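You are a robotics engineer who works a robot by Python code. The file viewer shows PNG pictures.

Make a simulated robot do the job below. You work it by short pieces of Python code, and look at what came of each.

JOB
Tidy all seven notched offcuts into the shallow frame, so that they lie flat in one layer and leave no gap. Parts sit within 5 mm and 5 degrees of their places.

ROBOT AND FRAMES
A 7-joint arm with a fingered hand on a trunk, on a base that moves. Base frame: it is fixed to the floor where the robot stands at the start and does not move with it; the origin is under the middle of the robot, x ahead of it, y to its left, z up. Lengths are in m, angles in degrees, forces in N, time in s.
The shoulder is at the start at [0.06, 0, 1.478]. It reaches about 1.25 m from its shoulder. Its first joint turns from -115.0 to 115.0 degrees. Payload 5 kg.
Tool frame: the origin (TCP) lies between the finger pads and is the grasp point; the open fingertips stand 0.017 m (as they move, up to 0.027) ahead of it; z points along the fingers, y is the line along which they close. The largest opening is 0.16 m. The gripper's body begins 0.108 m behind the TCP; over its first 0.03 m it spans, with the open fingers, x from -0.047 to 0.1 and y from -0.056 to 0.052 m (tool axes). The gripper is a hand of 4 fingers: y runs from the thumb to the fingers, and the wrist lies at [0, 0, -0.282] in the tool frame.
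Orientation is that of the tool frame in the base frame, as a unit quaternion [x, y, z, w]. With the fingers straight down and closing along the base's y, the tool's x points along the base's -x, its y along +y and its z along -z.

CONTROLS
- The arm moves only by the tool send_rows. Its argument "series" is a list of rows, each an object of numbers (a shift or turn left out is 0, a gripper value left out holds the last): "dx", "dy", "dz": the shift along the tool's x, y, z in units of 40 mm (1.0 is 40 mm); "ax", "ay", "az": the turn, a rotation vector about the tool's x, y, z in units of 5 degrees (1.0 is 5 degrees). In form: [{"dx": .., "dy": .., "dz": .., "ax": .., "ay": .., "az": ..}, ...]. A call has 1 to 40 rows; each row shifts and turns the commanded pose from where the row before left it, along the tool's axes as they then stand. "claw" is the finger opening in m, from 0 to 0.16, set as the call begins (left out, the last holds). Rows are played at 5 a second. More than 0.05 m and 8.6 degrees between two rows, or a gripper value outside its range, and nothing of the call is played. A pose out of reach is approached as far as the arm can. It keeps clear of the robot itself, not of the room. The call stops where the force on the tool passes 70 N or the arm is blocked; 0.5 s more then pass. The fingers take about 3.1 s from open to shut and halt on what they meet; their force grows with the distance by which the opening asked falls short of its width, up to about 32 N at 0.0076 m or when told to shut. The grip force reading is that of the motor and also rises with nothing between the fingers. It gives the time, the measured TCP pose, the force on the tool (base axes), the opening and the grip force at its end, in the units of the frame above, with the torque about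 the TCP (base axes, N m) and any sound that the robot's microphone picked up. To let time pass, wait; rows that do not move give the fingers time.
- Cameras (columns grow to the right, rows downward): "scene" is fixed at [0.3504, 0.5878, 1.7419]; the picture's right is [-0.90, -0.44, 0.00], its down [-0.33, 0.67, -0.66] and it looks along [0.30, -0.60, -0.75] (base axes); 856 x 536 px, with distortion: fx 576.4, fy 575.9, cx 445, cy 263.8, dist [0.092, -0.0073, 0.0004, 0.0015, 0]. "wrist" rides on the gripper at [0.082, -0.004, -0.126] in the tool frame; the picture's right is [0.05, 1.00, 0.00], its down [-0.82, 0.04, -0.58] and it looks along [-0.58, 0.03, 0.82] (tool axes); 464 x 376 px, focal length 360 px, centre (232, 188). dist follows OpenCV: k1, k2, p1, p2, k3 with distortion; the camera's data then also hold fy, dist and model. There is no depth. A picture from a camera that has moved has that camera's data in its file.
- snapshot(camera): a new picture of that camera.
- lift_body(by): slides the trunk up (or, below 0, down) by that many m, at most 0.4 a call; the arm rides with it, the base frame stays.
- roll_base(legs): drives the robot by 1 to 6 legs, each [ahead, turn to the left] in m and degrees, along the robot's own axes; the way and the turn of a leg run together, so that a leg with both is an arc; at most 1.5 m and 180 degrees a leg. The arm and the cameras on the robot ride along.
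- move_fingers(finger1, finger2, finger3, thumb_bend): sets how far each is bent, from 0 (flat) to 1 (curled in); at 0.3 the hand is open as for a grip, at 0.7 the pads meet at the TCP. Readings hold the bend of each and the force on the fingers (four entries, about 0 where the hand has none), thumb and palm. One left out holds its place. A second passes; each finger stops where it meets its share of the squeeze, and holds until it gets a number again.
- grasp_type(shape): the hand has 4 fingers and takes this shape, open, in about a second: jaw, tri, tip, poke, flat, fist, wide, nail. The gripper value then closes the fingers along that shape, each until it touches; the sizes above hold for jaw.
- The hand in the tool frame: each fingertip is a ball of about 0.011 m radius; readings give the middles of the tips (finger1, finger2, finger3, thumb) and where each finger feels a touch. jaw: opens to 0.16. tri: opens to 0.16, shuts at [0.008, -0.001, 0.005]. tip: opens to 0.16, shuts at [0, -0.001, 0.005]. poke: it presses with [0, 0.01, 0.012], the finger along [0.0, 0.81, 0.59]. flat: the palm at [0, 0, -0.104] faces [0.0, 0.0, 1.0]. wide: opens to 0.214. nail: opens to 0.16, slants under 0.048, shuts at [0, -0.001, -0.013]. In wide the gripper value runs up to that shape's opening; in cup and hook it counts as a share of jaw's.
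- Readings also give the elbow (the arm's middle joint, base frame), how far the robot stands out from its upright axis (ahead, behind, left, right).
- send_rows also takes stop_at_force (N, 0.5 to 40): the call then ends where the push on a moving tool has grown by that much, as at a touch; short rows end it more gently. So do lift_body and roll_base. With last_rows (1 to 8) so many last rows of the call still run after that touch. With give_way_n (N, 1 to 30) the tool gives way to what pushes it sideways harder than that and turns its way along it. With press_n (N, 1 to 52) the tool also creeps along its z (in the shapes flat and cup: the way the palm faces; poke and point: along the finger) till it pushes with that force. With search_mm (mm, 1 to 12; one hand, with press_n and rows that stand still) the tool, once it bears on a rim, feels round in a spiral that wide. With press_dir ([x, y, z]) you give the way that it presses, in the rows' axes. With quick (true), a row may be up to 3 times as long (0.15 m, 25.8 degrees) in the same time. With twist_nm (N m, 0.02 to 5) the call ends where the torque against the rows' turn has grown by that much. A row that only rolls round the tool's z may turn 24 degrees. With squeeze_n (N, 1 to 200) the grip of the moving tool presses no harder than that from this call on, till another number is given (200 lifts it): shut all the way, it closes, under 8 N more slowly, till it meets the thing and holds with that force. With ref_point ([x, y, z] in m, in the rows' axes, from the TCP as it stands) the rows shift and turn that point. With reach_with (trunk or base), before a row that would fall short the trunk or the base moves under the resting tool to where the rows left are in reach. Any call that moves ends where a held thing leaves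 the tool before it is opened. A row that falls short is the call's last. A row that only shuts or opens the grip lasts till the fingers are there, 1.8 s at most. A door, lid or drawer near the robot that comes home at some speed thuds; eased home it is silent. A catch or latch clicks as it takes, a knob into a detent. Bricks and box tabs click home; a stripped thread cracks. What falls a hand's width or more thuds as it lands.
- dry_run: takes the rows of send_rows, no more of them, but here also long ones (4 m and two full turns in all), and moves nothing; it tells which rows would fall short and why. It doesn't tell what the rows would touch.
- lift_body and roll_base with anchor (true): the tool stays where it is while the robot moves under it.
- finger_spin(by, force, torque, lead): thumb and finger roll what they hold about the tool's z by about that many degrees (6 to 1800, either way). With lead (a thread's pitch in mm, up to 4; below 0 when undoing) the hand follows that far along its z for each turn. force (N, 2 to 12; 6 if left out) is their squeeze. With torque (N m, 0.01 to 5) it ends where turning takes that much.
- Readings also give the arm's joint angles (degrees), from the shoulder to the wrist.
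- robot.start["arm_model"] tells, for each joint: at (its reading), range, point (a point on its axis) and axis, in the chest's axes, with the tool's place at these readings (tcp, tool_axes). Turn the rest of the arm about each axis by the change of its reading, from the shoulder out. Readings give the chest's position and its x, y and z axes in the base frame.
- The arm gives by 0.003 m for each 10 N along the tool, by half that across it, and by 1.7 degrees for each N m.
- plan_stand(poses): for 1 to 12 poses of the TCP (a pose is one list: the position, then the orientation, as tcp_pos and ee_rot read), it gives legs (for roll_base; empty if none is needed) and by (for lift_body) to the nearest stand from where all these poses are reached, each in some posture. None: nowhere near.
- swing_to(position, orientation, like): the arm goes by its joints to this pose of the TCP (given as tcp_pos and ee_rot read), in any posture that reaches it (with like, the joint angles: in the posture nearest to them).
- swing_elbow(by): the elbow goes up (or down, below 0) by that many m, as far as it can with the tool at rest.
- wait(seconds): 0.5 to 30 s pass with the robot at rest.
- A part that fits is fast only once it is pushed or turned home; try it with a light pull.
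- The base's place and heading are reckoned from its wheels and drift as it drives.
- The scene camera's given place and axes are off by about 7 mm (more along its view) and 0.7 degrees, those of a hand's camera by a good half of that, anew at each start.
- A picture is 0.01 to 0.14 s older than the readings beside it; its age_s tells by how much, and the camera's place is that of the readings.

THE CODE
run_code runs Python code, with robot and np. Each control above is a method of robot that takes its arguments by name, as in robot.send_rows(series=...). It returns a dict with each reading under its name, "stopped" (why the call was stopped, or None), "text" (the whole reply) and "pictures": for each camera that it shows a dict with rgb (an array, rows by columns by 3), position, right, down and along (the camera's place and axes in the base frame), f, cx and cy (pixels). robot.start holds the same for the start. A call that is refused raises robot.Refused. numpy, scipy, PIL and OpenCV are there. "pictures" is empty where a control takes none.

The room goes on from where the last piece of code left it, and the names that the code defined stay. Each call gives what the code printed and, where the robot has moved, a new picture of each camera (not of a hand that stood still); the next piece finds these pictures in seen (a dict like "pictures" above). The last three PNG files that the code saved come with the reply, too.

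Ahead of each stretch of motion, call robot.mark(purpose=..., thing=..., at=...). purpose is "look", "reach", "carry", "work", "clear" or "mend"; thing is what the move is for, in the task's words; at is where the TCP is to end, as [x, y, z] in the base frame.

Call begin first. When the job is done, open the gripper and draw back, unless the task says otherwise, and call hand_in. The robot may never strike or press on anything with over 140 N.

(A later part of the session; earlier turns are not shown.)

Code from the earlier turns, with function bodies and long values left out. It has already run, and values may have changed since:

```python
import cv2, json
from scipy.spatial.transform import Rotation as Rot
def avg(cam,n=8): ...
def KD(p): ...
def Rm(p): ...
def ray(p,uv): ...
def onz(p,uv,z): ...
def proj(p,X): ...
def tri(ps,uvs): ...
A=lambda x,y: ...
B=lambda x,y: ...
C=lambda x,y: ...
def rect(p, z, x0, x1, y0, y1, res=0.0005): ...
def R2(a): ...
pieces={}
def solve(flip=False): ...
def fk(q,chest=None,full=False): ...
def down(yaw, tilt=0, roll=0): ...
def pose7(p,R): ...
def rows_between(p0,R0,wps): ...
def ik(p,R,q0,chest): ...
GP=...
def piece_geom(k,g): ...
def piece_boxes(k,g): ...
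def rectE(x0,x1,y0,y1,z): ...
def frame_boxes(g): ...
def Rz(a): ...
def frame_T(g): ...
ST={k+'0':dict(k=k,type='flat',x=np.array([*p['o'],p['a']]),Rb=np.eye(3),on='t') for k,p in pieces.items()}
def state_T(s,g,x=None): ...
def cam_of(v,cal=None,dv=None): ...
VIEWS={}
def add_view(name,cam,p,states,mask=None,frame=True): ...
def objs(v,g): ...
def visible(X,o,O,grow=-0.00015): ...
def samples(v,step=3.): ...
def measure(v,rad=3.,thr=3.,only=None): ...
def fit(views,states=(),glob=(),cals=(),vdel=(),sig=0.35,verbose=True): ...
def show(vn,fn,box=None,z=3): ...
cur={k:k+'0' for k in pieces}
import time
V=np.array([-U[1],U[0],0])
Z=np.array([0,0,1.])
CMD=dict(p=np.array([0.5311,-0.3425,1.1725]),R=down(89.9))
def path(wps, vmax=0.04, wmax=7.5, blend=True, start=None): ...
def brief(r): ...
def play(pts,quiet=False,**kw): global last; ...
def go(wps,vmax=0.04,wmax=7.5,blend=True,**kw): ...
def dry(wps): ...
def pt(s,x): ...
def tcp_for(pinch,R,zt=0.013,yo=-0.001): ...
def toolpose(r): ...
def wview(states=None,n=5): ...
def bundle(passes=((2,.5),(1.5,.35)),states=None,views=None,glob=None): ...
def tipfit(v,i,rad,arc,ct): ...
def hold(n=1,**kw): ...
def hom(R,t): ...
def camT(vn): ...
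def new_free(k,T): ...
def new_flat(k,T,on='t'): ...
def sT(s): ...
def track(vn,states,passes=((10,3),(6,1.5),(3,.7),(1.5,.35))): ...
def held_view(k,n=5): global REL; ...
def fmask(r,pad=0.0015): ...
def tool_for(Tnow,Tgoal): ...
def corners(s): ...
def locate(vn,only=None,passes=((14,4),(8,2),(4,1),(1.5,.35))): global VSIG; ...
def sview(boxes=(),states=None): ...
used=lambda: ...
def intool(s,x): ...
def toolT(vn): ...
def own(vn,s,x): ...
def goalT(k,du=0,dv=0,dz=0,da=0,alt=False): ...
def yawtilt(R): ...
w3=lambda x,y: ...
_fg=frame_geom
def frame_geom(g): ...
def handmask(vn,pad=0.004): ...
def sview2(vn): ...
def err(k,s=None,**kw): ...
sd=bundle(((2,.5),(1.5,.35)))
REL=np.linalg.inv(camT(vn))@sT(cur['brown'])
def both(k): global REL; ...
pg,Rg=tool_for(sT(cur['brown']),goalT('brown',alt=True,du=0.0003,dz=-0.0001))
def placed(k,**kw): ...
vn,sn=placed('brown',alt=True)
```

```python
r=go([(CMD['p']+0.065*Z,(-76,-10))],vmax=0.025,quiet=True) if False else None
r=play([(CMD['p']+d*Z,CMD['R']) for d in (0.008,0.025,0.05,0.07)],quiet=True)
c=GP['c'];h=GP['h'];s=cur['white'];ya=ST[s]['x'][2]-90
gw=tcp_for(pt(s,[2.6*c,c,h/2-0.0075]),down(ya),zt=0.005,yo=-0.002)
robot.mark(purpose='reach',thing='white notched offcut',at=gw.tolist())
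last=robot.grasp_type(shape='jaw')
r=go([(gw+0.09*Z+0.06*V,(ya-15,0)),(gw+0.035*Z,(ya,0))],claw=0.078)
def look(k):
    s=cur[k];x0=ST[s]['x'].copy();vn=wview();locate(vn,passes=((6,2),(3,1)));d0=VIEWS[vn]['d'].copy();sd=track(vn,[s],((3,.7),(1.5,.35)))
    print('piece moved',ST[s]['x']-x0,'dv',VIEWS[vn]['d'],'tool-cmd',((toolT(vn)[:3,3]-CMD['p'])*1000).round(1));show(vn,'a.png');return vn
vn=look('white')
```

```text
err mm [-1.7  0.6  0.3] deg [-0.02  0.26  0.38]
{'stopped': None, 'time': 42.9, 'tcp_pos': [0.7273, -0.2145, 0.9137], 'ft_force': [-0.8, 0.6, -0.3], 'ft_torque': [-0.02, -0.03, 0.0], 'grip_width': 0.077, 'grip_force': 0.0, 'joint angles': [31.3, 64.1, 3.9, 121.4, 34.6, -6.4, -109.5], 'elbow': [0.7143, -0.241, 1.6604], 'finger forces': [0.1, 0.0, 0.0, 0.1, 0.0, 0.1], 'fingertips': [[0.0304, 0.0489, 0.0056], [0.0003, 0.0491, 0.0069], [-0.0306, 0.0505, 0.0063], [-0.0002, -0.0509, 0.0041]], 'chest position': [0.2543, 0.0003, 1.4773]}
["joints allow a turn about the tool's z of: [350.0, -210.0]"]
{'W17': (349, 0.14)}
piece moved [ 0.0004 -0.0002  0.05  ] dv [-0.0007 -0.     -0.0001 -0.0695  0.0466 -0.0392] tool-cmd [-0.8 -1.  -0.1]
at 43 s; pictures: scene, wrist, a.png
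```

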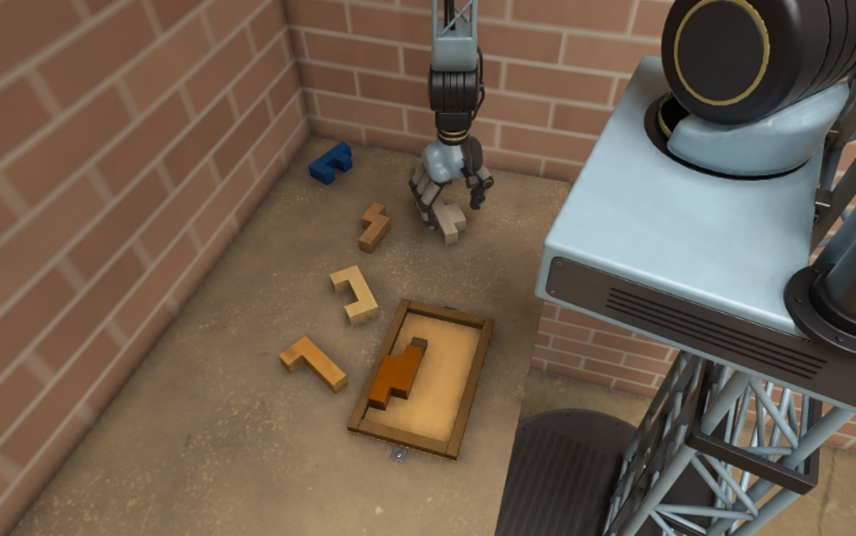

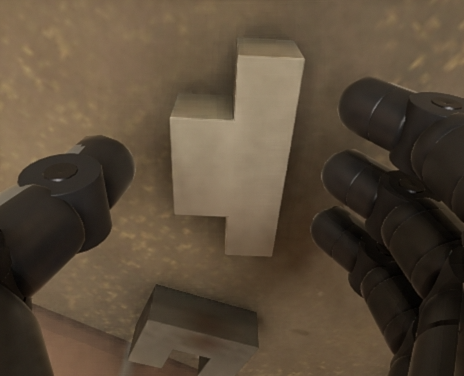

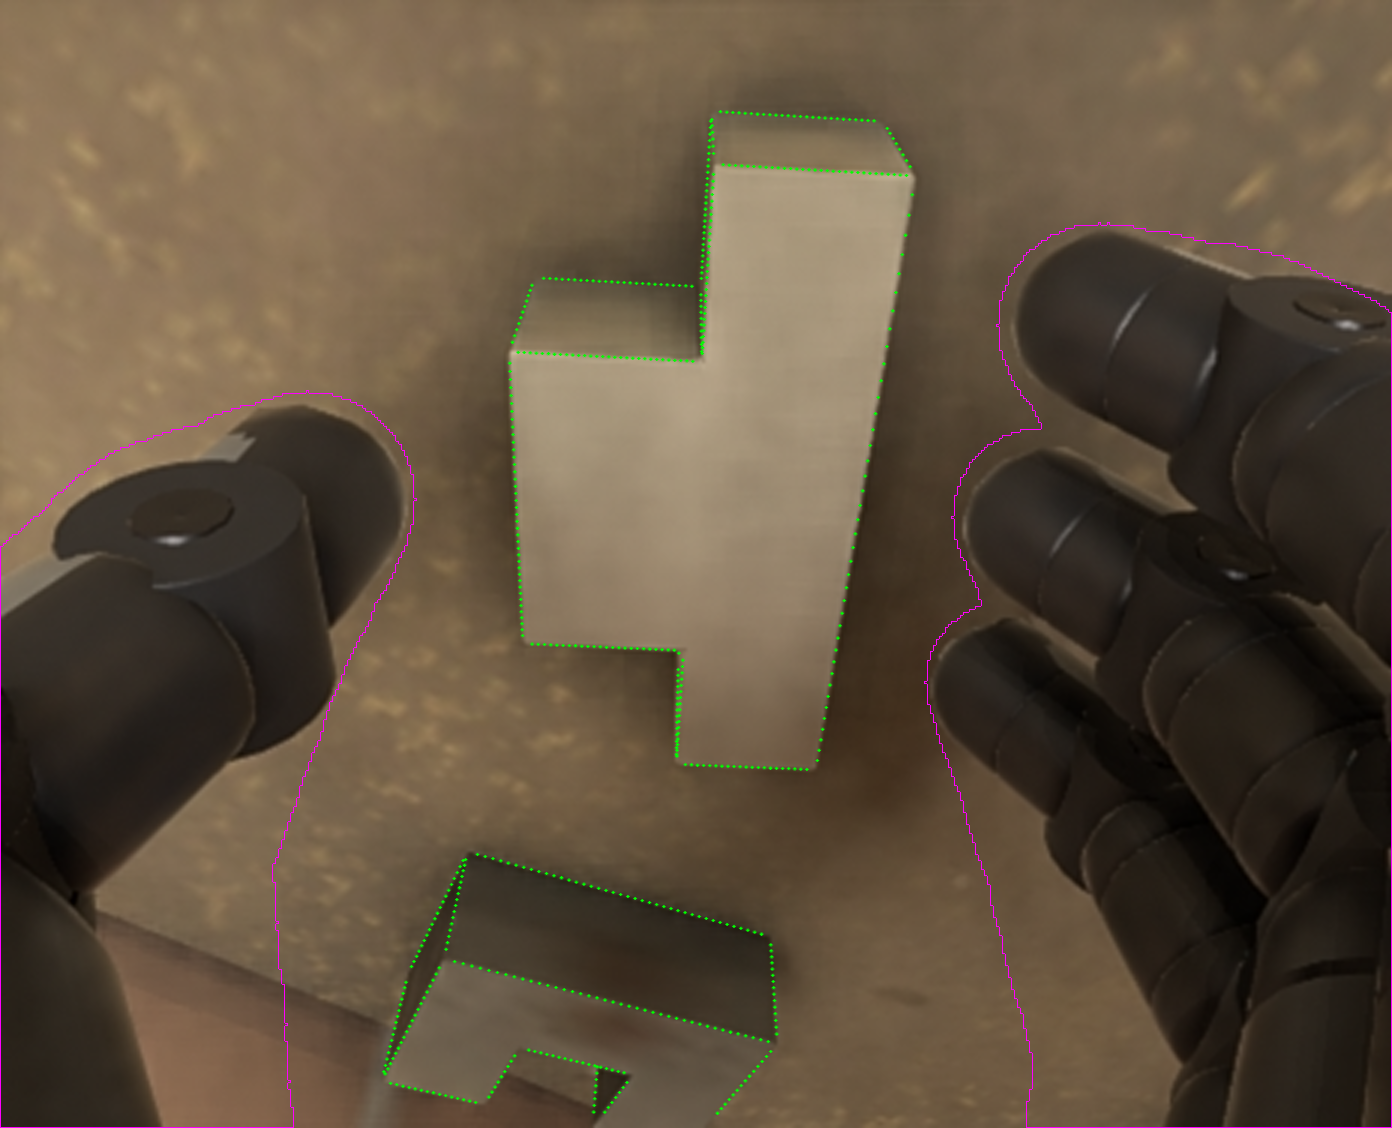

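```python
def grip(k,vn,gp,Rg,claw,sq):
    global REL
    off=toolT(vn)[:3,3]-CMD['p'];g=gp-off
    H=CMD['p'][2]-g[2]
    play([(g+H*f*Z,Rg) for f in (0.7,0.35,0.1,0)],quiet=True)
    r=hold(2,claw=claw,squeeze_n=sq)
    nm=new_flat(k,sT(cur[k]));x0=ST[nm]['x'].copy();vn=wview();track(vn,[nm]);print(x0,ST[nm]['x'],VIEWS[vn]['d']);show(vn,'a.png')
    REL=np.linalg.inv(camT(vn))@sT(nm)
    print('tips in own frame (mm)',[(own(vn,nm,t)*1000).round(1).tolist() for t in r['fingertips']])
    return vn
s=cur['white'];ya=ST[s]['x'][2]-90
gw=tcp_for(pt(s,[2.6*c,c,h/2-0.0075]),down(ya),zt=0.005,yo=-0.002)
vn=grip('white',vn,gw,down(ya),0.044,22)
```

```text
err mm [-0.7  0.2  0.8] deg [-0.02  0.26 -0.03]
{'stopped': None, 'time': 45.5, 'tcp_pos': [0.7295, -0.2142, 0.8794], 'ft_force': [0.3, 0.1, -0.2], 'ft_torque': [0.02, 0.01, 0.01], 'grip_width': 0.0523, 'grip_force': 22.2, 'joint angles': [32.8, 68.2, 5.5, 118.7, 38.1, -8.5, -113.9], 'elbow': [0.7185, -0.2576, 1.621], 'finger forces': [7.0, 7.1, 6.6, 0.0, 20.5, 0.1], 'fingertips': [[0.0298, 0.0372, 0.0053], [0.0003, 0.0364, 0.0061], [-0.0298, 0.0357, 0.0065], [-0.0006, -0.0382, 0.0045]], 'chest position': [0.2534, -0.0007, 1.4765]}
['mean force: [-0.01, -0.36, -0.11]', 'touch: [[0.0297, 0.0287, 0.0063], [-0.0002, 0.029, 0.0059], [-0.0299, 0.0284, 0.0061], [-0.001, -0.0277, 0.0044]]', "joints allow a turn about the tool's z of: [350.0, -210.0]"]
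{'W18': (231, 0.19)}
[  0.802   -0.2492 135.3631] [  0.8031  -0.2479 135.9681] [-0.0009  0.0017  0.0003  0.0436  0.0442 -0.0187]
tips in own frame (mm) [[104.0, -9.6, 7.8], [74.5, -8.5, 6.9], [44.5, -7.6, 6.5], [74.3, 66.1, 8.9]]
at 46 s; pictures: scene, wrist, a.png
```

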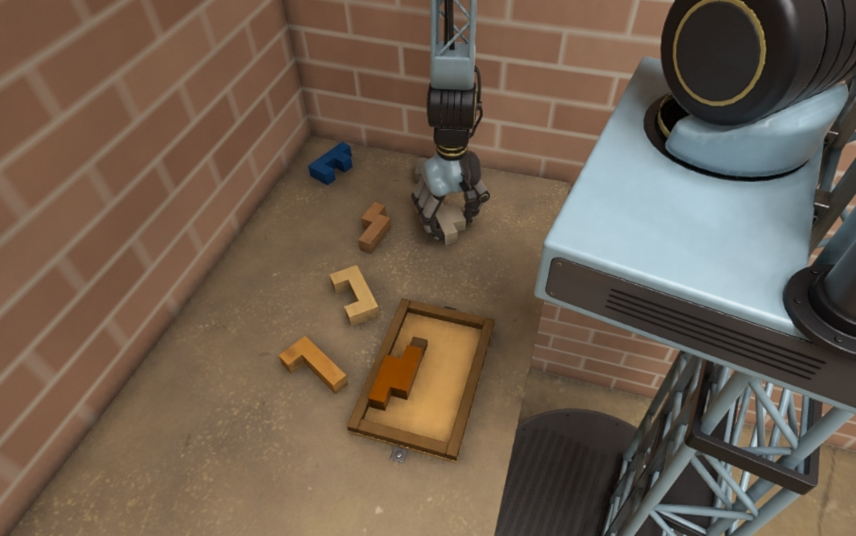

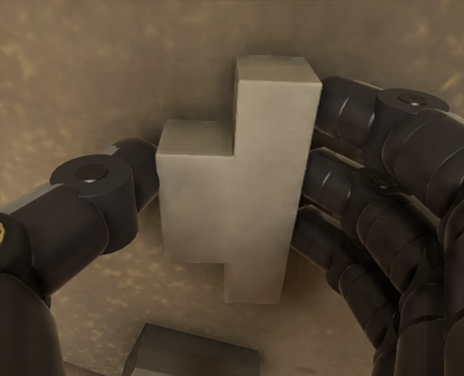

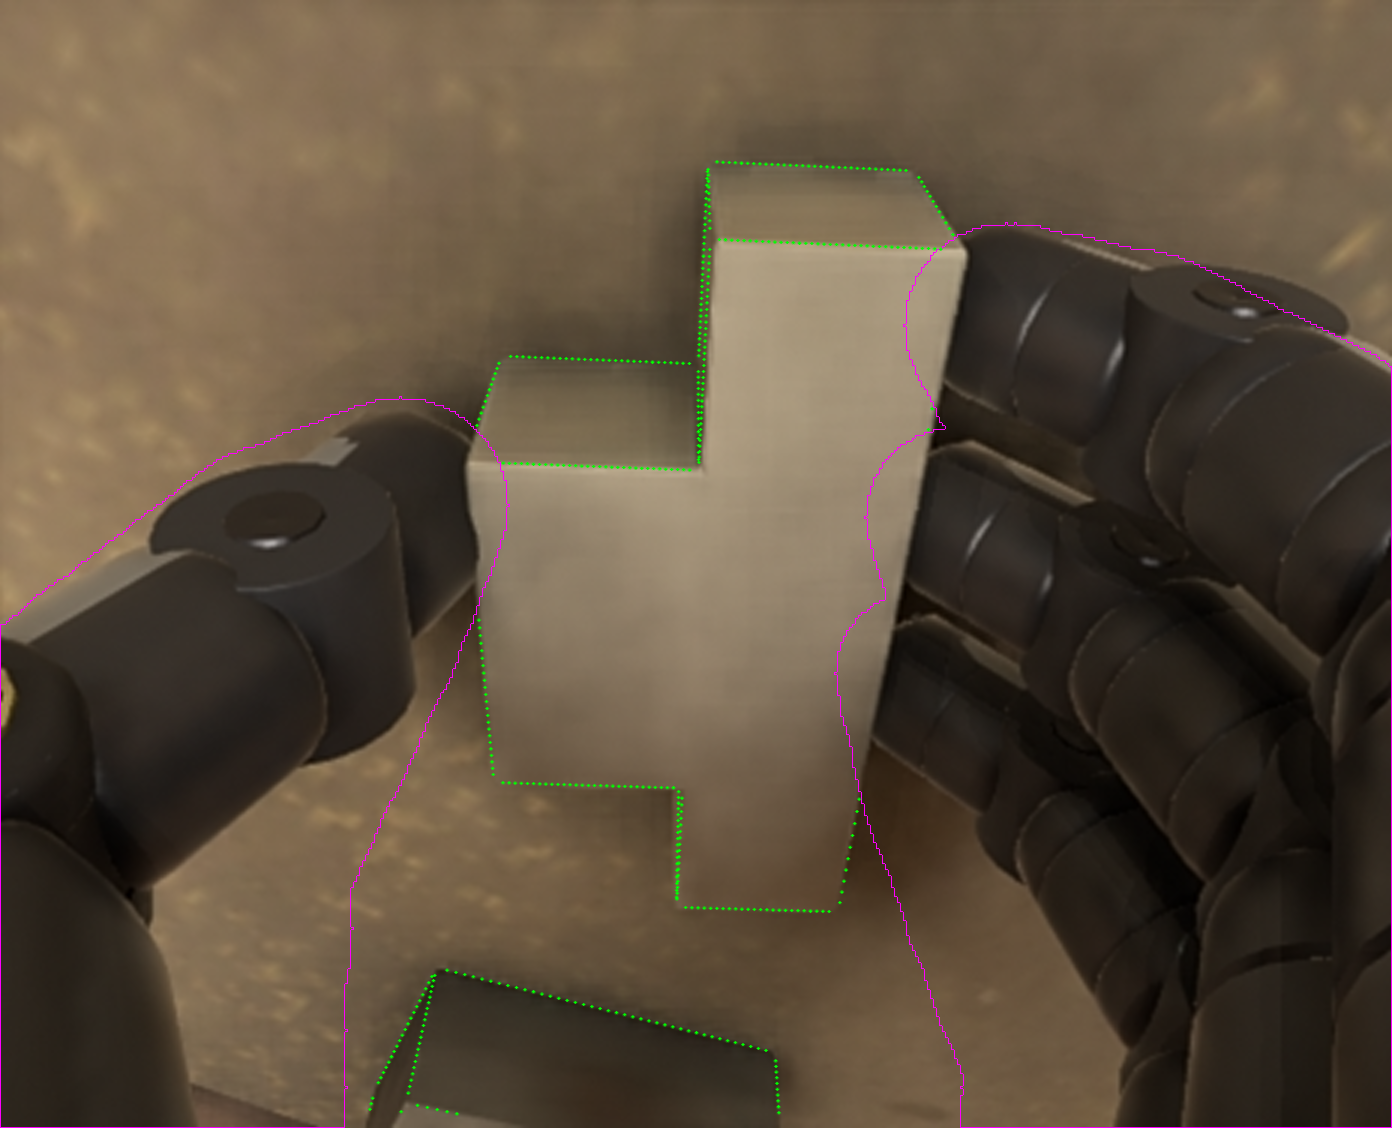

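```python
def carry(k,hov=0.038,via=(),lift=0.05,**gk):
    pg,Rg=tool_for(sT(cur[k]),goalT(k,**gk));print(pg,yawtilt(Rg))
    robot.mark(purpose='carry',thing=k+' notched offcut',at=pg.tolist())
    d=pg-CMD['p'];d[2]=0;d/=np.linalg.norm(d)
    wps=[(CMD['p']+lift*Z,CMD['R'])]+list(via)+[(pg+(hov+0.03)*Z-0.03*d,Rg)]
    pts=path(wps+[(pg+hov*Z,Rg)],vmax=0.035,wmax=7.5)
    r=play(pts+[pts[-1]])
    vn,sn=both(k);err(k,**gk);return vn,sn
vn,sn=carry('white')
```

```text
[0.5896 0.2176 0.8874] (np.float64(99.7), array([ 0.,  0., -0.]))
err mm [-3.2  0.5 -0.3] deg [-0.02  0.23  0.19]
{'stopped': None, 'time': 49.2, 'tcp_pos': [0.5864, 0.2181, 0.9251], 'ft_force': [0.1, 0.6, -1.2], 'ft_torque': [-0.05, 0.01, -0.01], 'grip_width': 0.0523, 'grip_force': 21.8, 'joint angles': [-12.8, 69.2, 22.4, 135.8, 43.7, -30.8, -118.0], 'elbow': [0.7784, 0.1228, 1.618], 'finger forces': [7.0, 7.3, 6.4, 0.1, 20.7, 0.0], 'fingertips': [[0.0298, 0.0372, 0.0053], [-0.0001, 0.0361, 0.0061], [-0.0298, 0.0357, 0.0065], [-0.0006, -0.0382, 0.0045]], 'chest position': [0.2526, 0.0004, 1.4806]}
['touch: [[0.0306, 0.0291, 0.0063], [-0.0002, 0.0287, 0.006], [-0.0306, 0.0283, 0.0058], [0.0005, -0.0276, 0.0035]]', "joints allow a turn about the tool's z of: [200.0, -200.0]"]
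{'W19': (419, 0.16)}
white2 slip in piece axes deg [ 1.24  0.24 -0.53] mm [-0.1  0.3  0.2] sd [0.0002 0.0001 0.0003 0.2015 0.1183 0.081 ] dv [ 0.0001 -0.0019 -0.0017  0.0064 -0.0861  0.0528]
{'W19': (422, 0.17), 'S20': (216, 0.11)}
white off u,v,z mm [-5.    0.95 39.08] rot [-0.95 -0.23 -0.35]
at 49 s; pictures: scene, wrist, a.png, b.png
```

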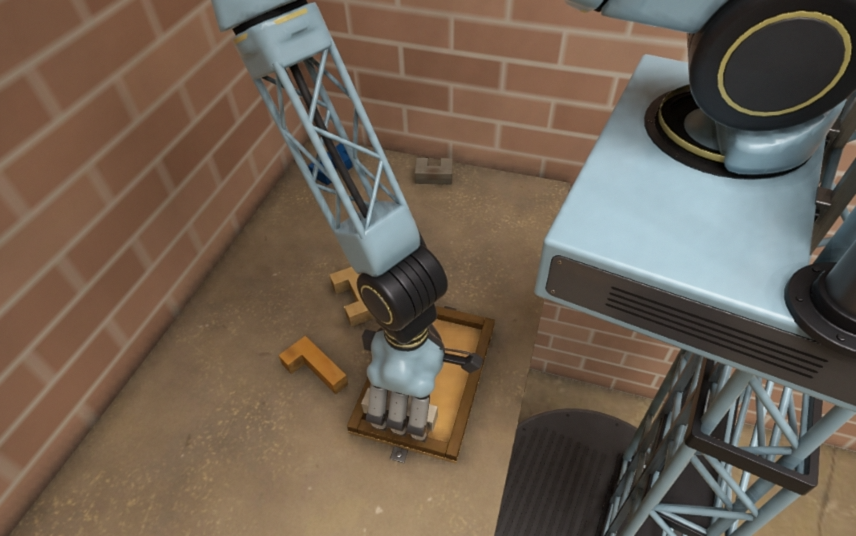

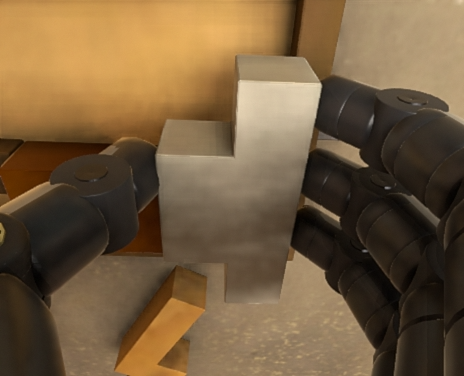

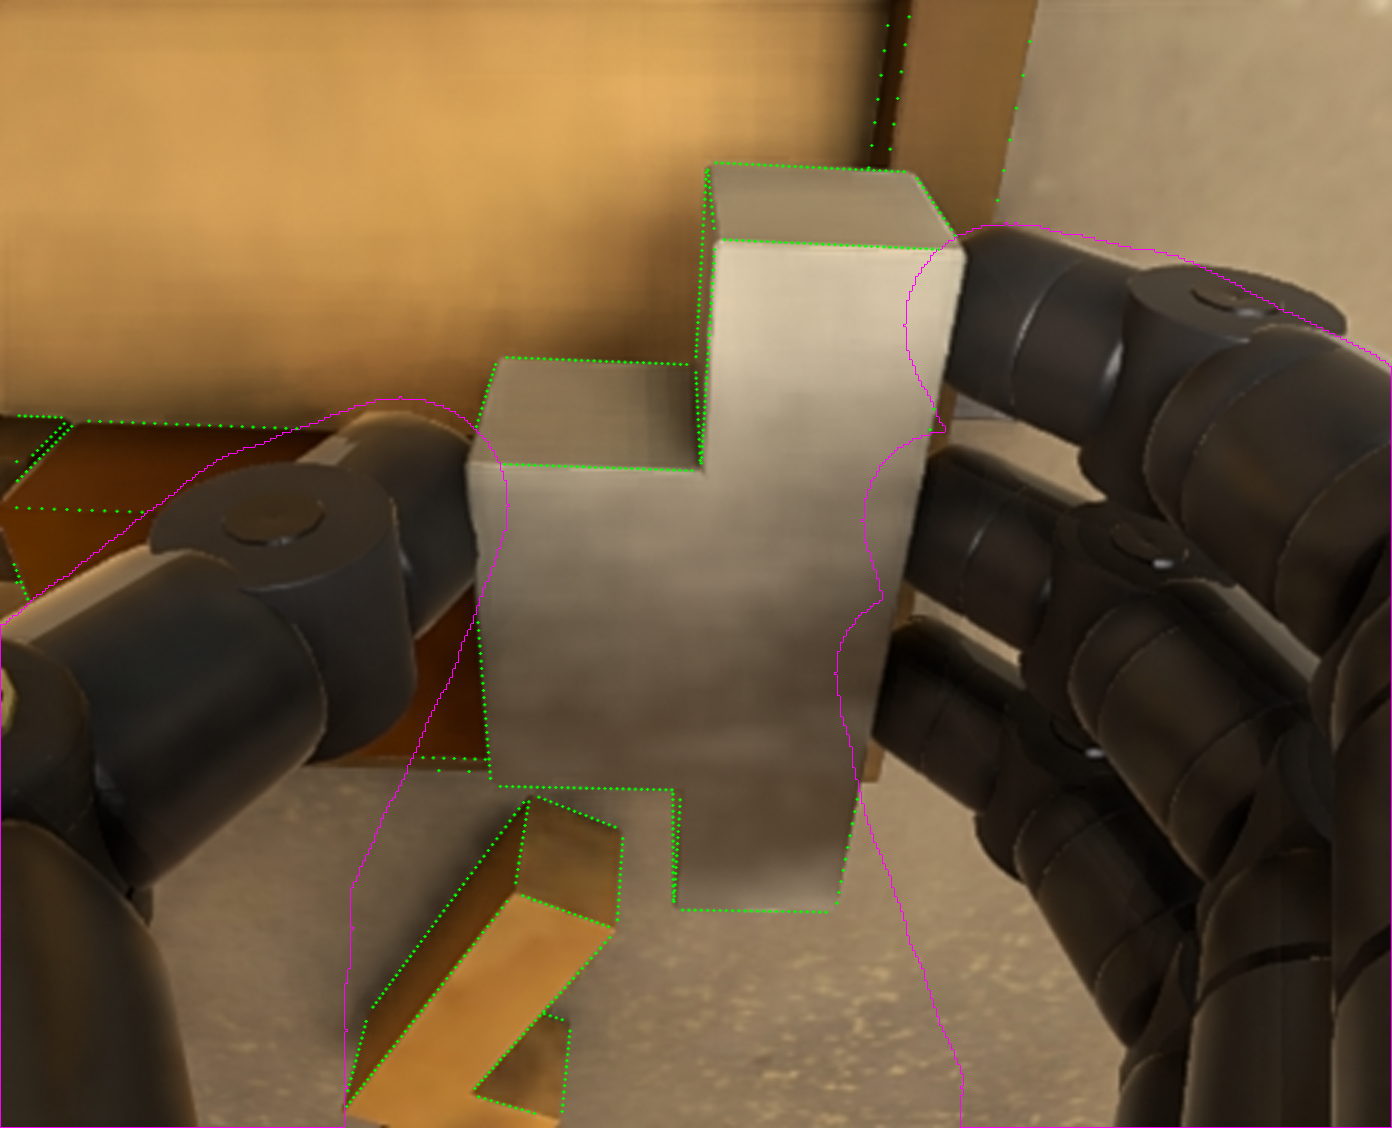

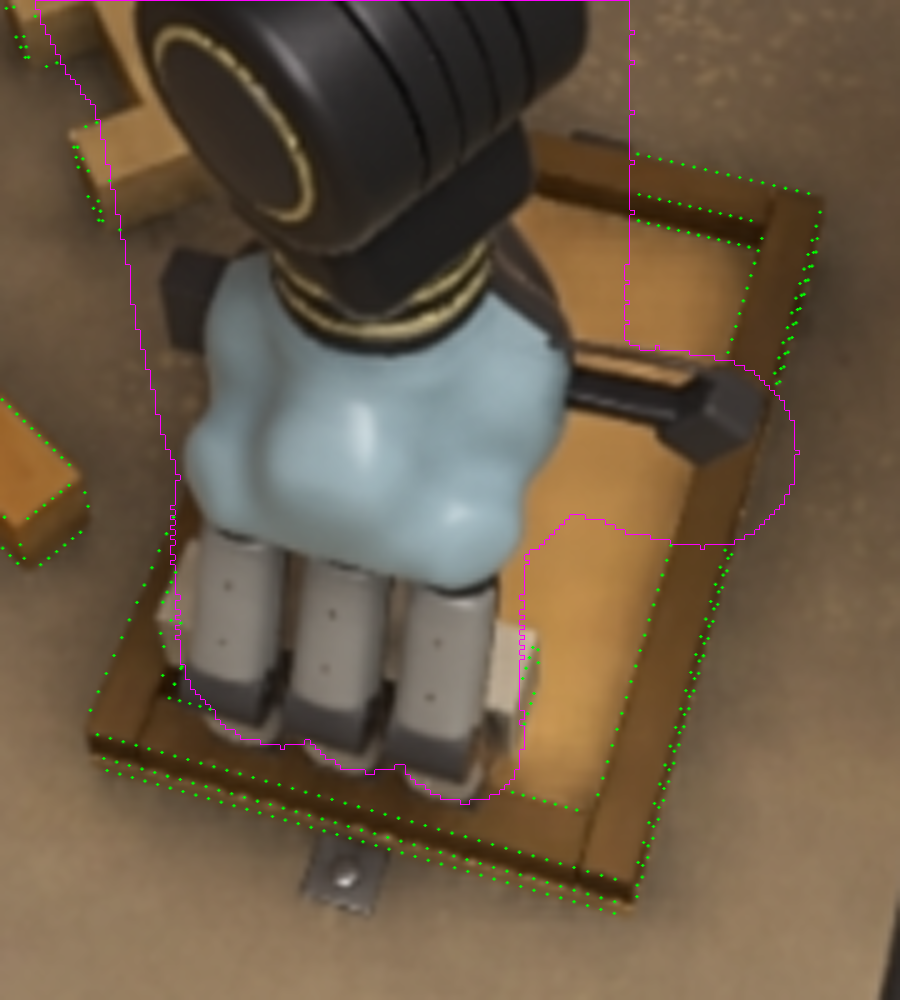

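```python
t=time.time()
def handmask(vn,pad=0.002):
    v=VIEWS[vn];T=toolT(vn);S=cam_of(VIEWS['S0']);m=np.zeros((536,856),np.uint8);r=v['r']
    def cap(a,b,ra,rb):
        for s in np.linspace(0,1,15):
            X=a*(1-s)+b*s;d=(X-S['position'])@S['along']
            if d>.05: cv2.circle(m,tuple(np.round(proj(S,X)[0]*8).astype(int).tolist()),int((ra*(1-s)+rb*s+pad)*590/d*8),1,-1,8,3)
    w=lambda x:T[:3,:3]@np.array(x)+T[:3,3]
    for i,t in enumerate(np.array(r['fingertips'])):
        sg=-1 if i==3 else 1;e=0.002 if i==3 else 0
        ch=[t,t+[0,sg*0.009,-0.024],[t[0],sg*(0.033+0.6*abs(t[1])),-0.058],[t[0],sg*0.04,-0.11]];rad=[.011+e,.014+e,.015+e,.015+e]
        for k in range(3):cap(w(ch[k]),w(ch[k+1]),rad[k],rad[k+1])
    cap(w([-.03,.035,-.125]),w([.03,.035,-.125]),.02,.02);cap(w([-.012,-.015,-.145]),w([.012,-.015,-.145]),.042,.042);cap(w([-.015,.015,-.155]),w([.015,.015,-.155]),.035,.035)
    cap(w([0,0,-.17]),w([0,0,-.29]),.035,.06);cap(w([-.05,0,-.14]),w([.09,0,-.13]),.018,.02)
    e=np.array(r['elbow']);cap(w([0,0,-.28]),e,.06,.09);cap(e,np.array([.313,0,1.478]),.09,.09)
    return m>0
VIEWS[sn]['mask']=handmask(vn)
sd=bundle(((2,.4),));print(time.time()-t)
for k,v in VIEWS.items():
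    if 'cmd' in v: print(k,v['d'],((toolT(k)[:3,3]-v['cmd'][0])*1000).round(1),((np.array(v['r']['tcp_pos'])-v['cmd'][0])*1000).round(1))
err('white');err('brown',alt=True)
show(sn,'a.png',(330,280,510,480),6)
```

```text
{'S0': (631, 0.12), 'W0': (263, 0.17), 'W1': (390, 0.13), 'W2': (503, 0.18), 'W3': (329, 0.23), 'W4': (286, 0.19), 'W5': (345, 0.17), 'W6': (260, 0.14), 'W7': (294, 0.14), 'W8': (374, 0.16), 'S9': (593, 0.12), 'W10': (292, 0.15), 'W11': (466, 0.19), 'S12': (408, 0.1), 'W13': (367, 0.19), 'S14': (406, 0.1), 'W15': (422, 0.21), 'S16': (405, 0.12), 'W17': (348, 0.14), 'W18': (235, 0.18), 'W19': (421, 0.15), 'S20': (241, 0.13)}
{'c': (0.029, 0.0), 'ins': (0.0007, 0.0), 'h': (0.0311, 0.0001), 'zt': (0.8497, 0.0003), 'fx': (0.6094, 0.0003), 'fy': (0.1305, 0.0003), 'fa': (10.2892, 0.0539), 'fW': (0.1467, 0.0002), 'fL': (0.2339, 0.0003), 'rw': (0.0177, 0.0001), 'zf': (0.0088, 0.0001), 'zr': (0.0258, 0.0001), 'pw': (0.0271, 0.0002), 'ph': (0.0259, 0.0002)}
{'scene': array([ 0.0048, -0.0012, -0.0003,  0.2763, -0.002 , -0.052 ]), 'wrist': array([ 0.0008, -0.0021,  0.0069,  0.0695, -0.2022, -0.0764])} [0.0003 0.0003 0.0003 0.0309 0.0423 0.0388]
10.498042583465576
W2 [ 0.0006  0.0006  0.0003 -0.0073 -0.0308 -0.0452] [-0.3  1.2 -0.6] [-0.2  1.8 -0.1]
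W3 [ 0.0002 -0.0003  0.0009 -0.0065 -0.0282 -0.009 ] [-0.3  1.  -0.8] [-0.1  1.5  0.7]
W4 [ 0.0002 -0.0003  0.0006 -0.0318 -0.0367  0.0053] [-0.2  1.  -0.9] [0.1 1.4 0.4]
W5 [-0.001  -0.0002 -0.0001  0.0094  0.0391  0.008 ] [-0.4 -0.4 -1.4] [-1.4  1.1 -0.8]
W6 [-0.0002  0.0001 -0.0002  0.0195  0.0301  0.0069] [-0.   0.  -0.3] [-2.1  0.7  0.8]
W7 [ 0.0003  0.0005  0.0003  0.0006 -0.0048  0.03  ] [ 0.1  0.4 -0.3] [-2.   1.1  1. ]
W8 [ 0.0004 -0.0007 -0.0003  0.0035 -0.0567  0.0306] [ 0.2 -0.4 -0.1] [-2.1  1.9 -0.7]
W10 [ 0.0008  0.0003  0.0001  0.0515 -0.0663  0.0248] [ 0.2 -0.3  0.4] [-1.7  1.4  1.2]
W11 [ 0.0001 -0.0005 -0.0004  0.0058  0.0332 -0.0311] [-1.9 -2.5  0.1] [-2.9  0.5  0.7]
W13 [-0.0004  0.0004 -0.0006  0.005   0.051  -0.0151] [-1.6 -2.3  0.2] [-2.2  0.5  1.1]
W15 [-0.     -0.0003  0.0002 -0.0917  0.0026 -0.025 ] [-1.4 -2.3  0.4] [-0.1  0.4  1.1]
W17 [-0.0004 -0.0004 -0.0002 -0.0482  0.0316 -0.0195] [-0.7 -0.4 -0.3] [-1.7  0.6  0.3]
W18 [-0.0006  0.0015  0.0004  0.0463  0.0292 -0.0104] [ 0.2 -1.4 -0.2] [-0.7  0.2  0.8]
W19 [ 0.0001 -0.0013 -0.0011  0.0092 -0.0577  0.03  ] [-2.9 -0.6  0.5] [-3.2  0.5 -0.3]
white off u,v,z mm [-4.86  0.91 39.05] rot [-0.94 -0.2  -0.42]
brown off u,v,z mm [ 0.63 -0.33  0.  ] rot [0.   0.   0.22]
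at 49 s; pictures: a.png
```

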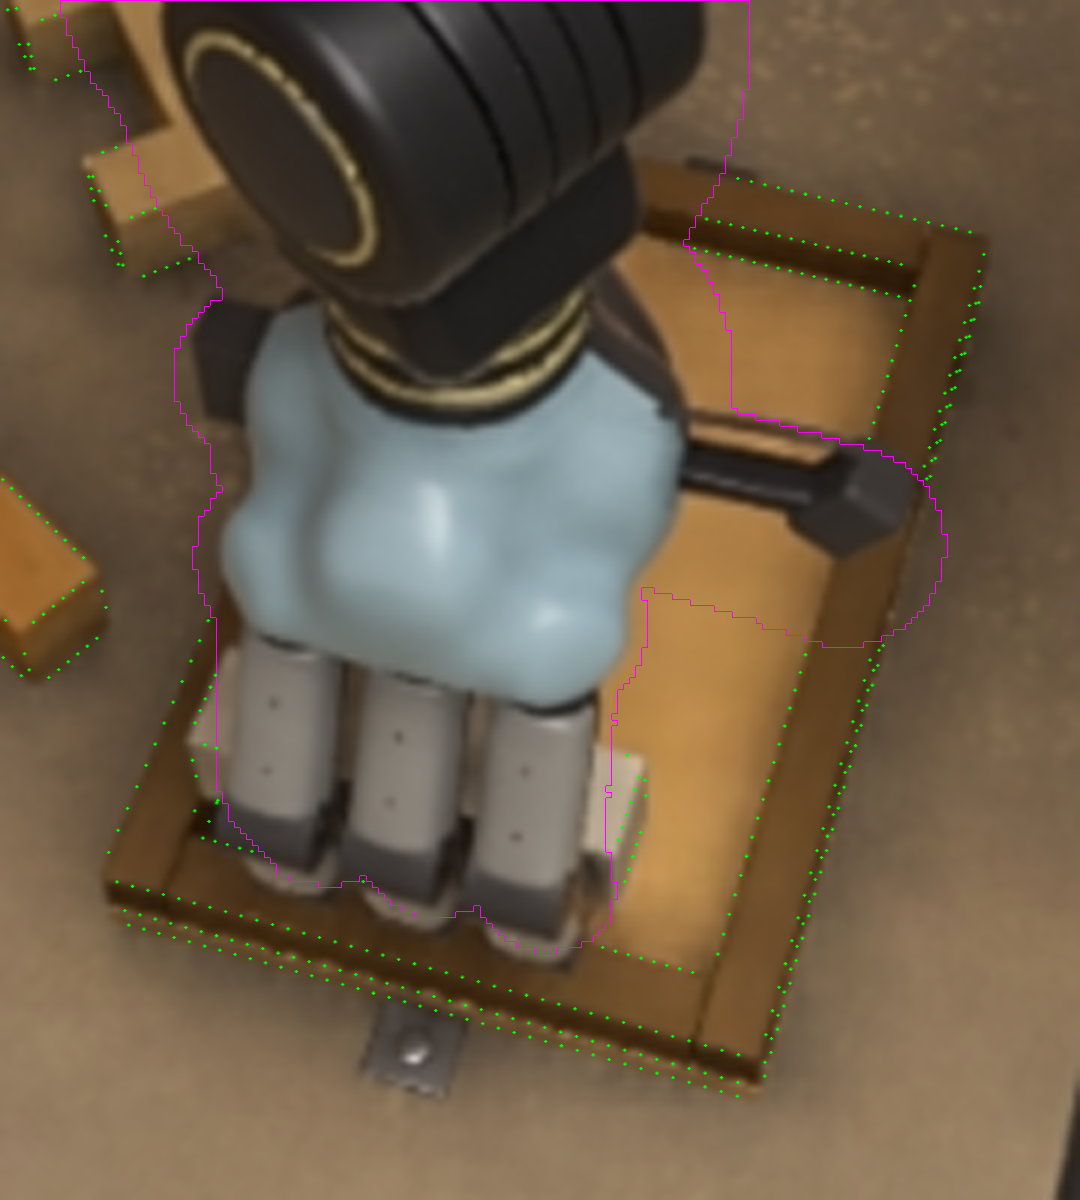

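```python
REL=np.linalg.inv(camT(vn))@sT(cur['white'])
def lower(k,zs,stop=4,**gk):
    pg,Rg=tool_for(sT(cur[k]),goalT(k,**gk))
    r=play([(pg+z*Z,Rg) for z in zs]+[(pg+zs[-1]*Z,Rg)]*1,stop_at_force=stop)
    vn,sn=both(k);err(k,**{a:b for a,b in gk.items() if a=='alt'});return vn,sn
vn,sn=lower('white',[0.036,0.034,0.029,0.024,0.020],du=0.0003,dv=0.0001)
```

```text
err mm [-3.  -0.2  1.4] deg [0.09 0.29 0.34]
{'stopped': None, 'time': 50.6, 'tcp_pos': [0.592, 0.2173, 0.9078], 'ft_force': [-0.2, 0.1, 0.1], 'ft_torque': [0.01, 0.02, -0.02], 'grip_width': 0.0523, 'grip_force': 22.1, 'joint angles': [-12.1, 71.4, 21.6, 133.8, 41.4, -30.1, -118.2], 'elbow': [0.7844, 0.1193, 1.6002], 'finger forces': [7.0, 7.3, 6.4, 0.0, 20.6, 0.0], 'fingertips': [[0.0297, 0.0365, 0.0066], [-0.0001, 0.0361, 0.0061], [-0.0298, 0.0357, 0.0065], [-0.0006, -0.0382, 0.0045]], 'chest position': [0.2527, 0.0001, 1.4805]}
['touch: [[0.0296, 0.0287, 0.006], [0.0005, 0.0288, 0.0059], [-0.0309, 0.0284, 0.006], [0.0, -0.0277, 0.0035]]', "joints allow a turn about the tool's z of: [190.0, -200.0]"]
{'W21': (385, 0.15)}
white3 slip in piece axes deg [ 0.09  0.03 -0.01] mm [-0.  0.  0.] sd [0.0003 0.0001 0.0003 0.186  0.1224 0.083 ] dv [ 0.001  -0.0006 -0.0019  0.0127 -0.0586 -0.0595]
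{'W21': (384, 0.15), 'S22': (218, 0.11)}
white off u,v,z mm [ 0.27  0.6  20.42] rot [-0.07  0.17  0.12]
at 51 s; pictures: scene, wrist, a.png, b.png
```

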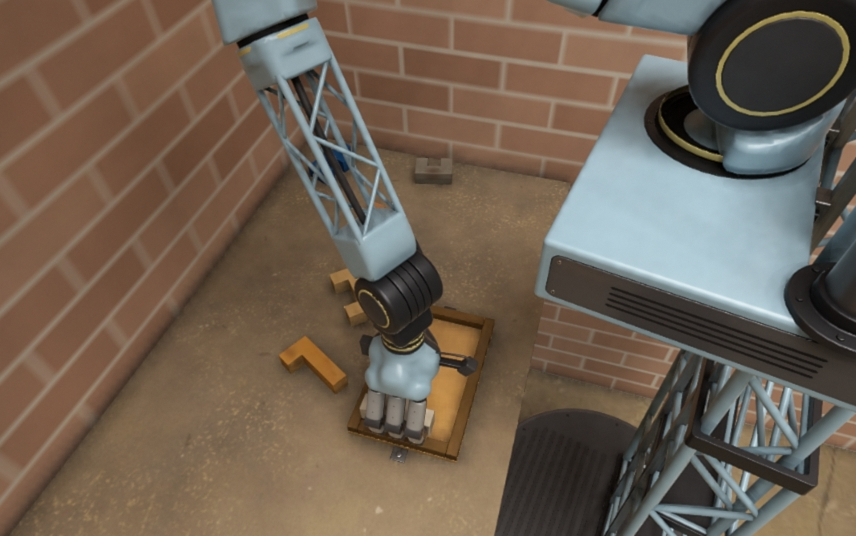

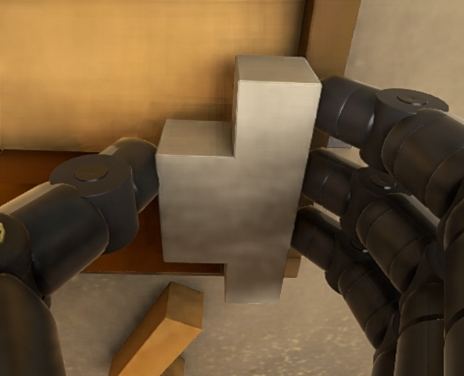

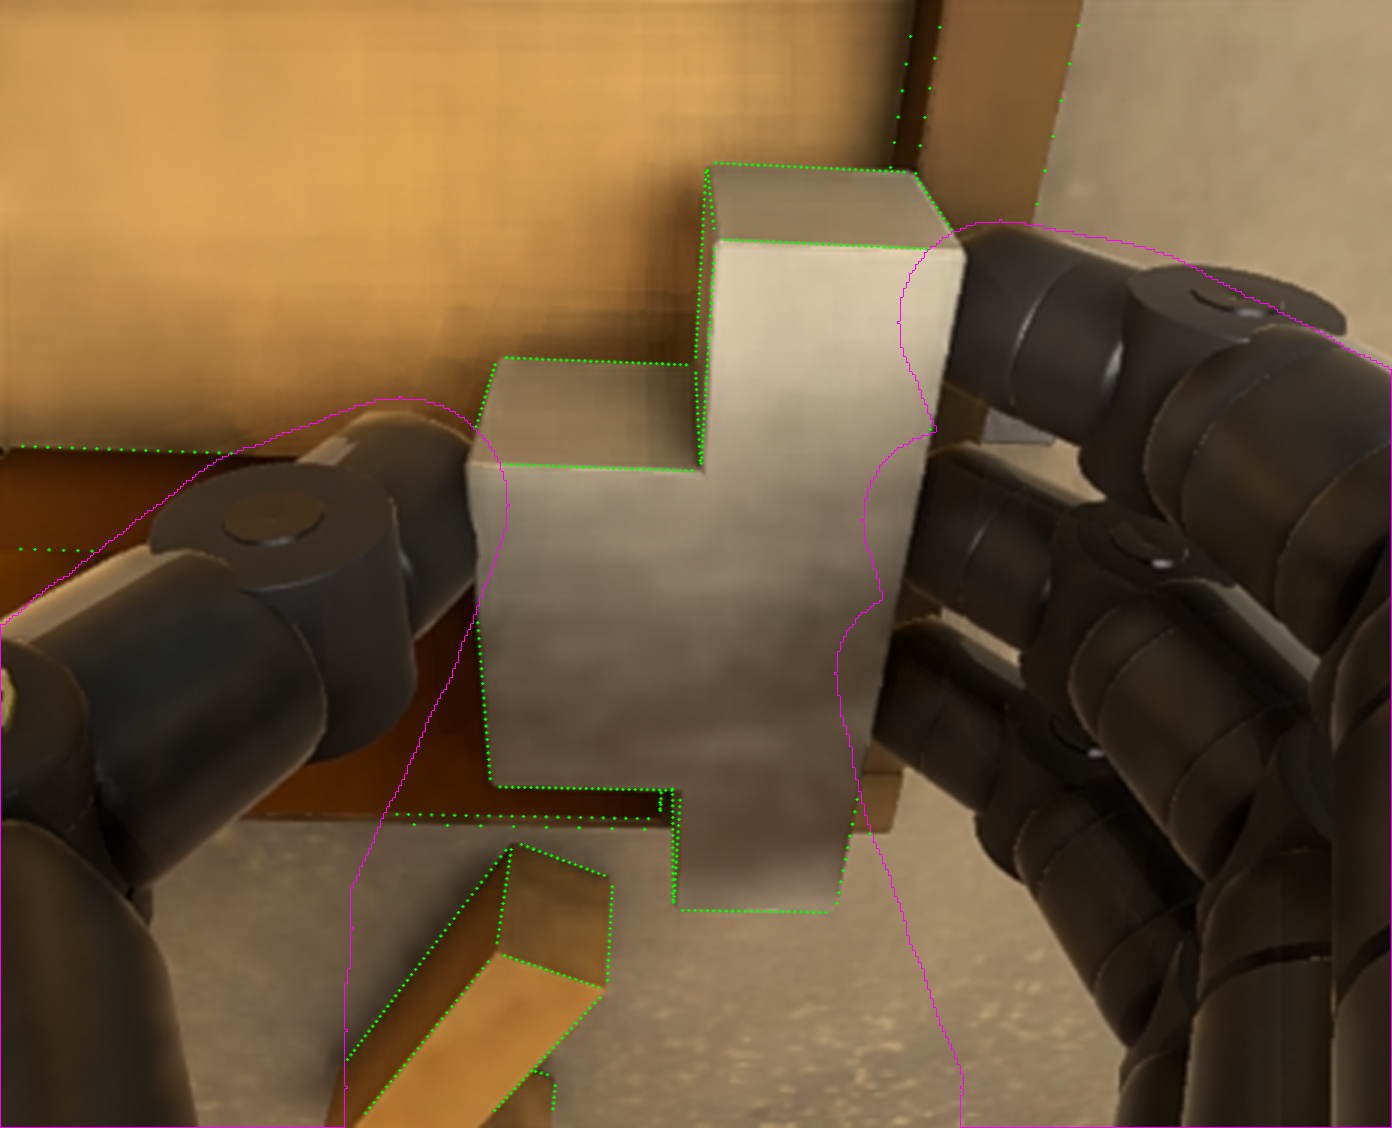

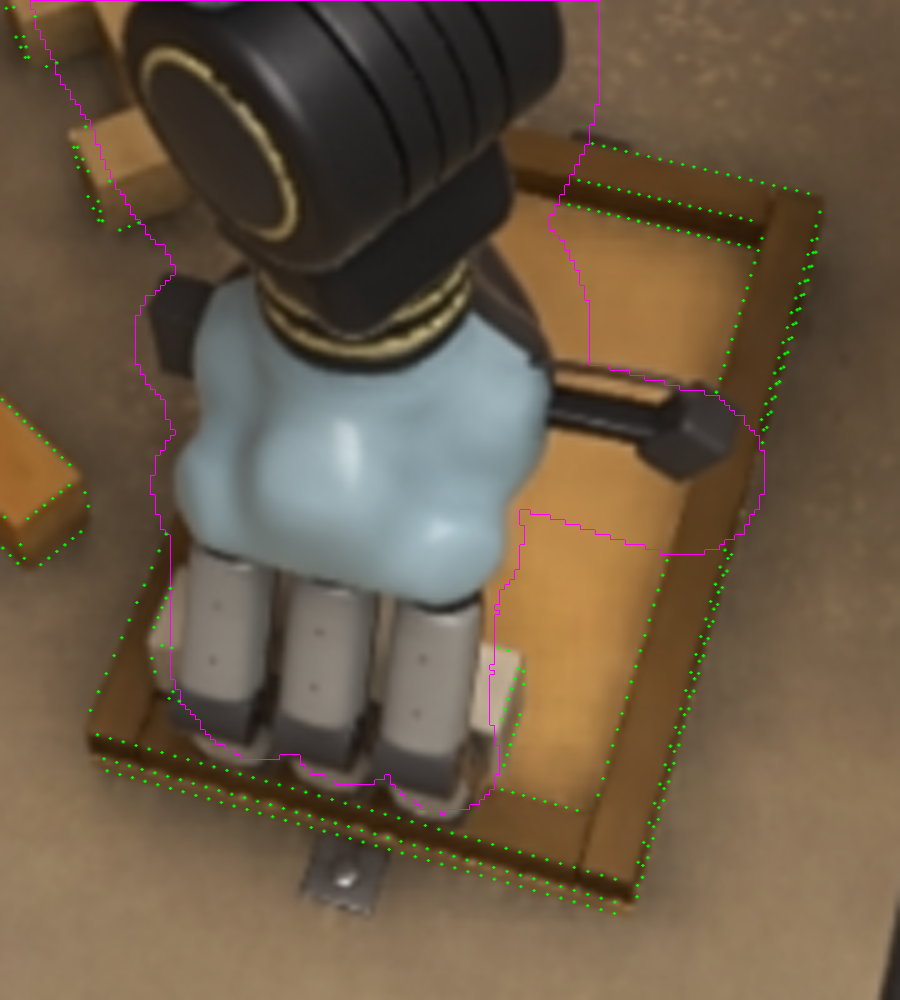

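```python
vn,sn=lower('white',[0.017,0.013,0.009,0.006],stop=3,du=0.0003,dv=0.0002)
```

```text
time: 52.2
tcp_pos: [0.5914, 0.2166, 0.8948]
ee_rot: [-0.091, 0.996, 0.011, -0.002]
ft_force: [-0.6, -0.4, 1.2]
ft_torque: [0.05, 0.08, 0.0]
grip_width: 0.0523
grip_force: 21.7
shape: jaw
bend: [0.57, 0.57, 0.57, 0.57]
finger forces: [8.1, 8.9, 6.2, 0.0, 21.2, 0.1]
fingertips: [[0.0297, 0.0365, 0.0066], [-0.0001, 0.0361, 0.0061], [-0.0299, 0.0366, 0.0062], [-0.0006, -0.0382, 0.0045]]
touch: [[0.0303, 0.0285, 0.0075], [-0.0005, 0.0288, 0.0071], [-0.0303, 0.028, 0.0059], [-0.0001, -0.029, 0.004]]
joint angles: [-10.9, 73.7, 22.1, 132.9, 40.2, -31.9, -118.6]
elbow: [0.7924, 0.1072, 1.5832]
joints allow a turn about the tool's z of: [170.0, -200.0]
trunk travel left (down, up): [-0.835, 0.155]
robot x, y, heading: [0.2524, -0.0005, 0.1]
stands out: [0.63, 0.31, 0.35, 0.35]
chest position: [0.2533, -0.0003, 1.4798]
chest axes: [[1.0, 0.0021, -0.0001], [-0.0021, 1.0, -0.0001], [0.0001, 0.0001, 1.0]]
stopped in row 5: the force on the tool changed by as much as was asked; the commanded pose now lies on the row's line, as far along as the tool got
{'W23': (328, 0.18)}
white4 slip in piece axes deg [-0.28 -0.04  0.03] mm [-0.   0.1 -0. ] sd [0.0003 0.0001 0.0003 0.192  0.1232 0.096 ] dv [-0.0009 -0.0007 -0.0006  0.047   0.0055  0.0197]
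{'W23': (328, 0.19), 'S24': (222, 0.12)}
white off u,v,z mm [-0.19 -0.02  7.69] rot [ 0.38 -0.28  0.14]
at 52 s; pictures: scene, wrist, a.png, b.png
```

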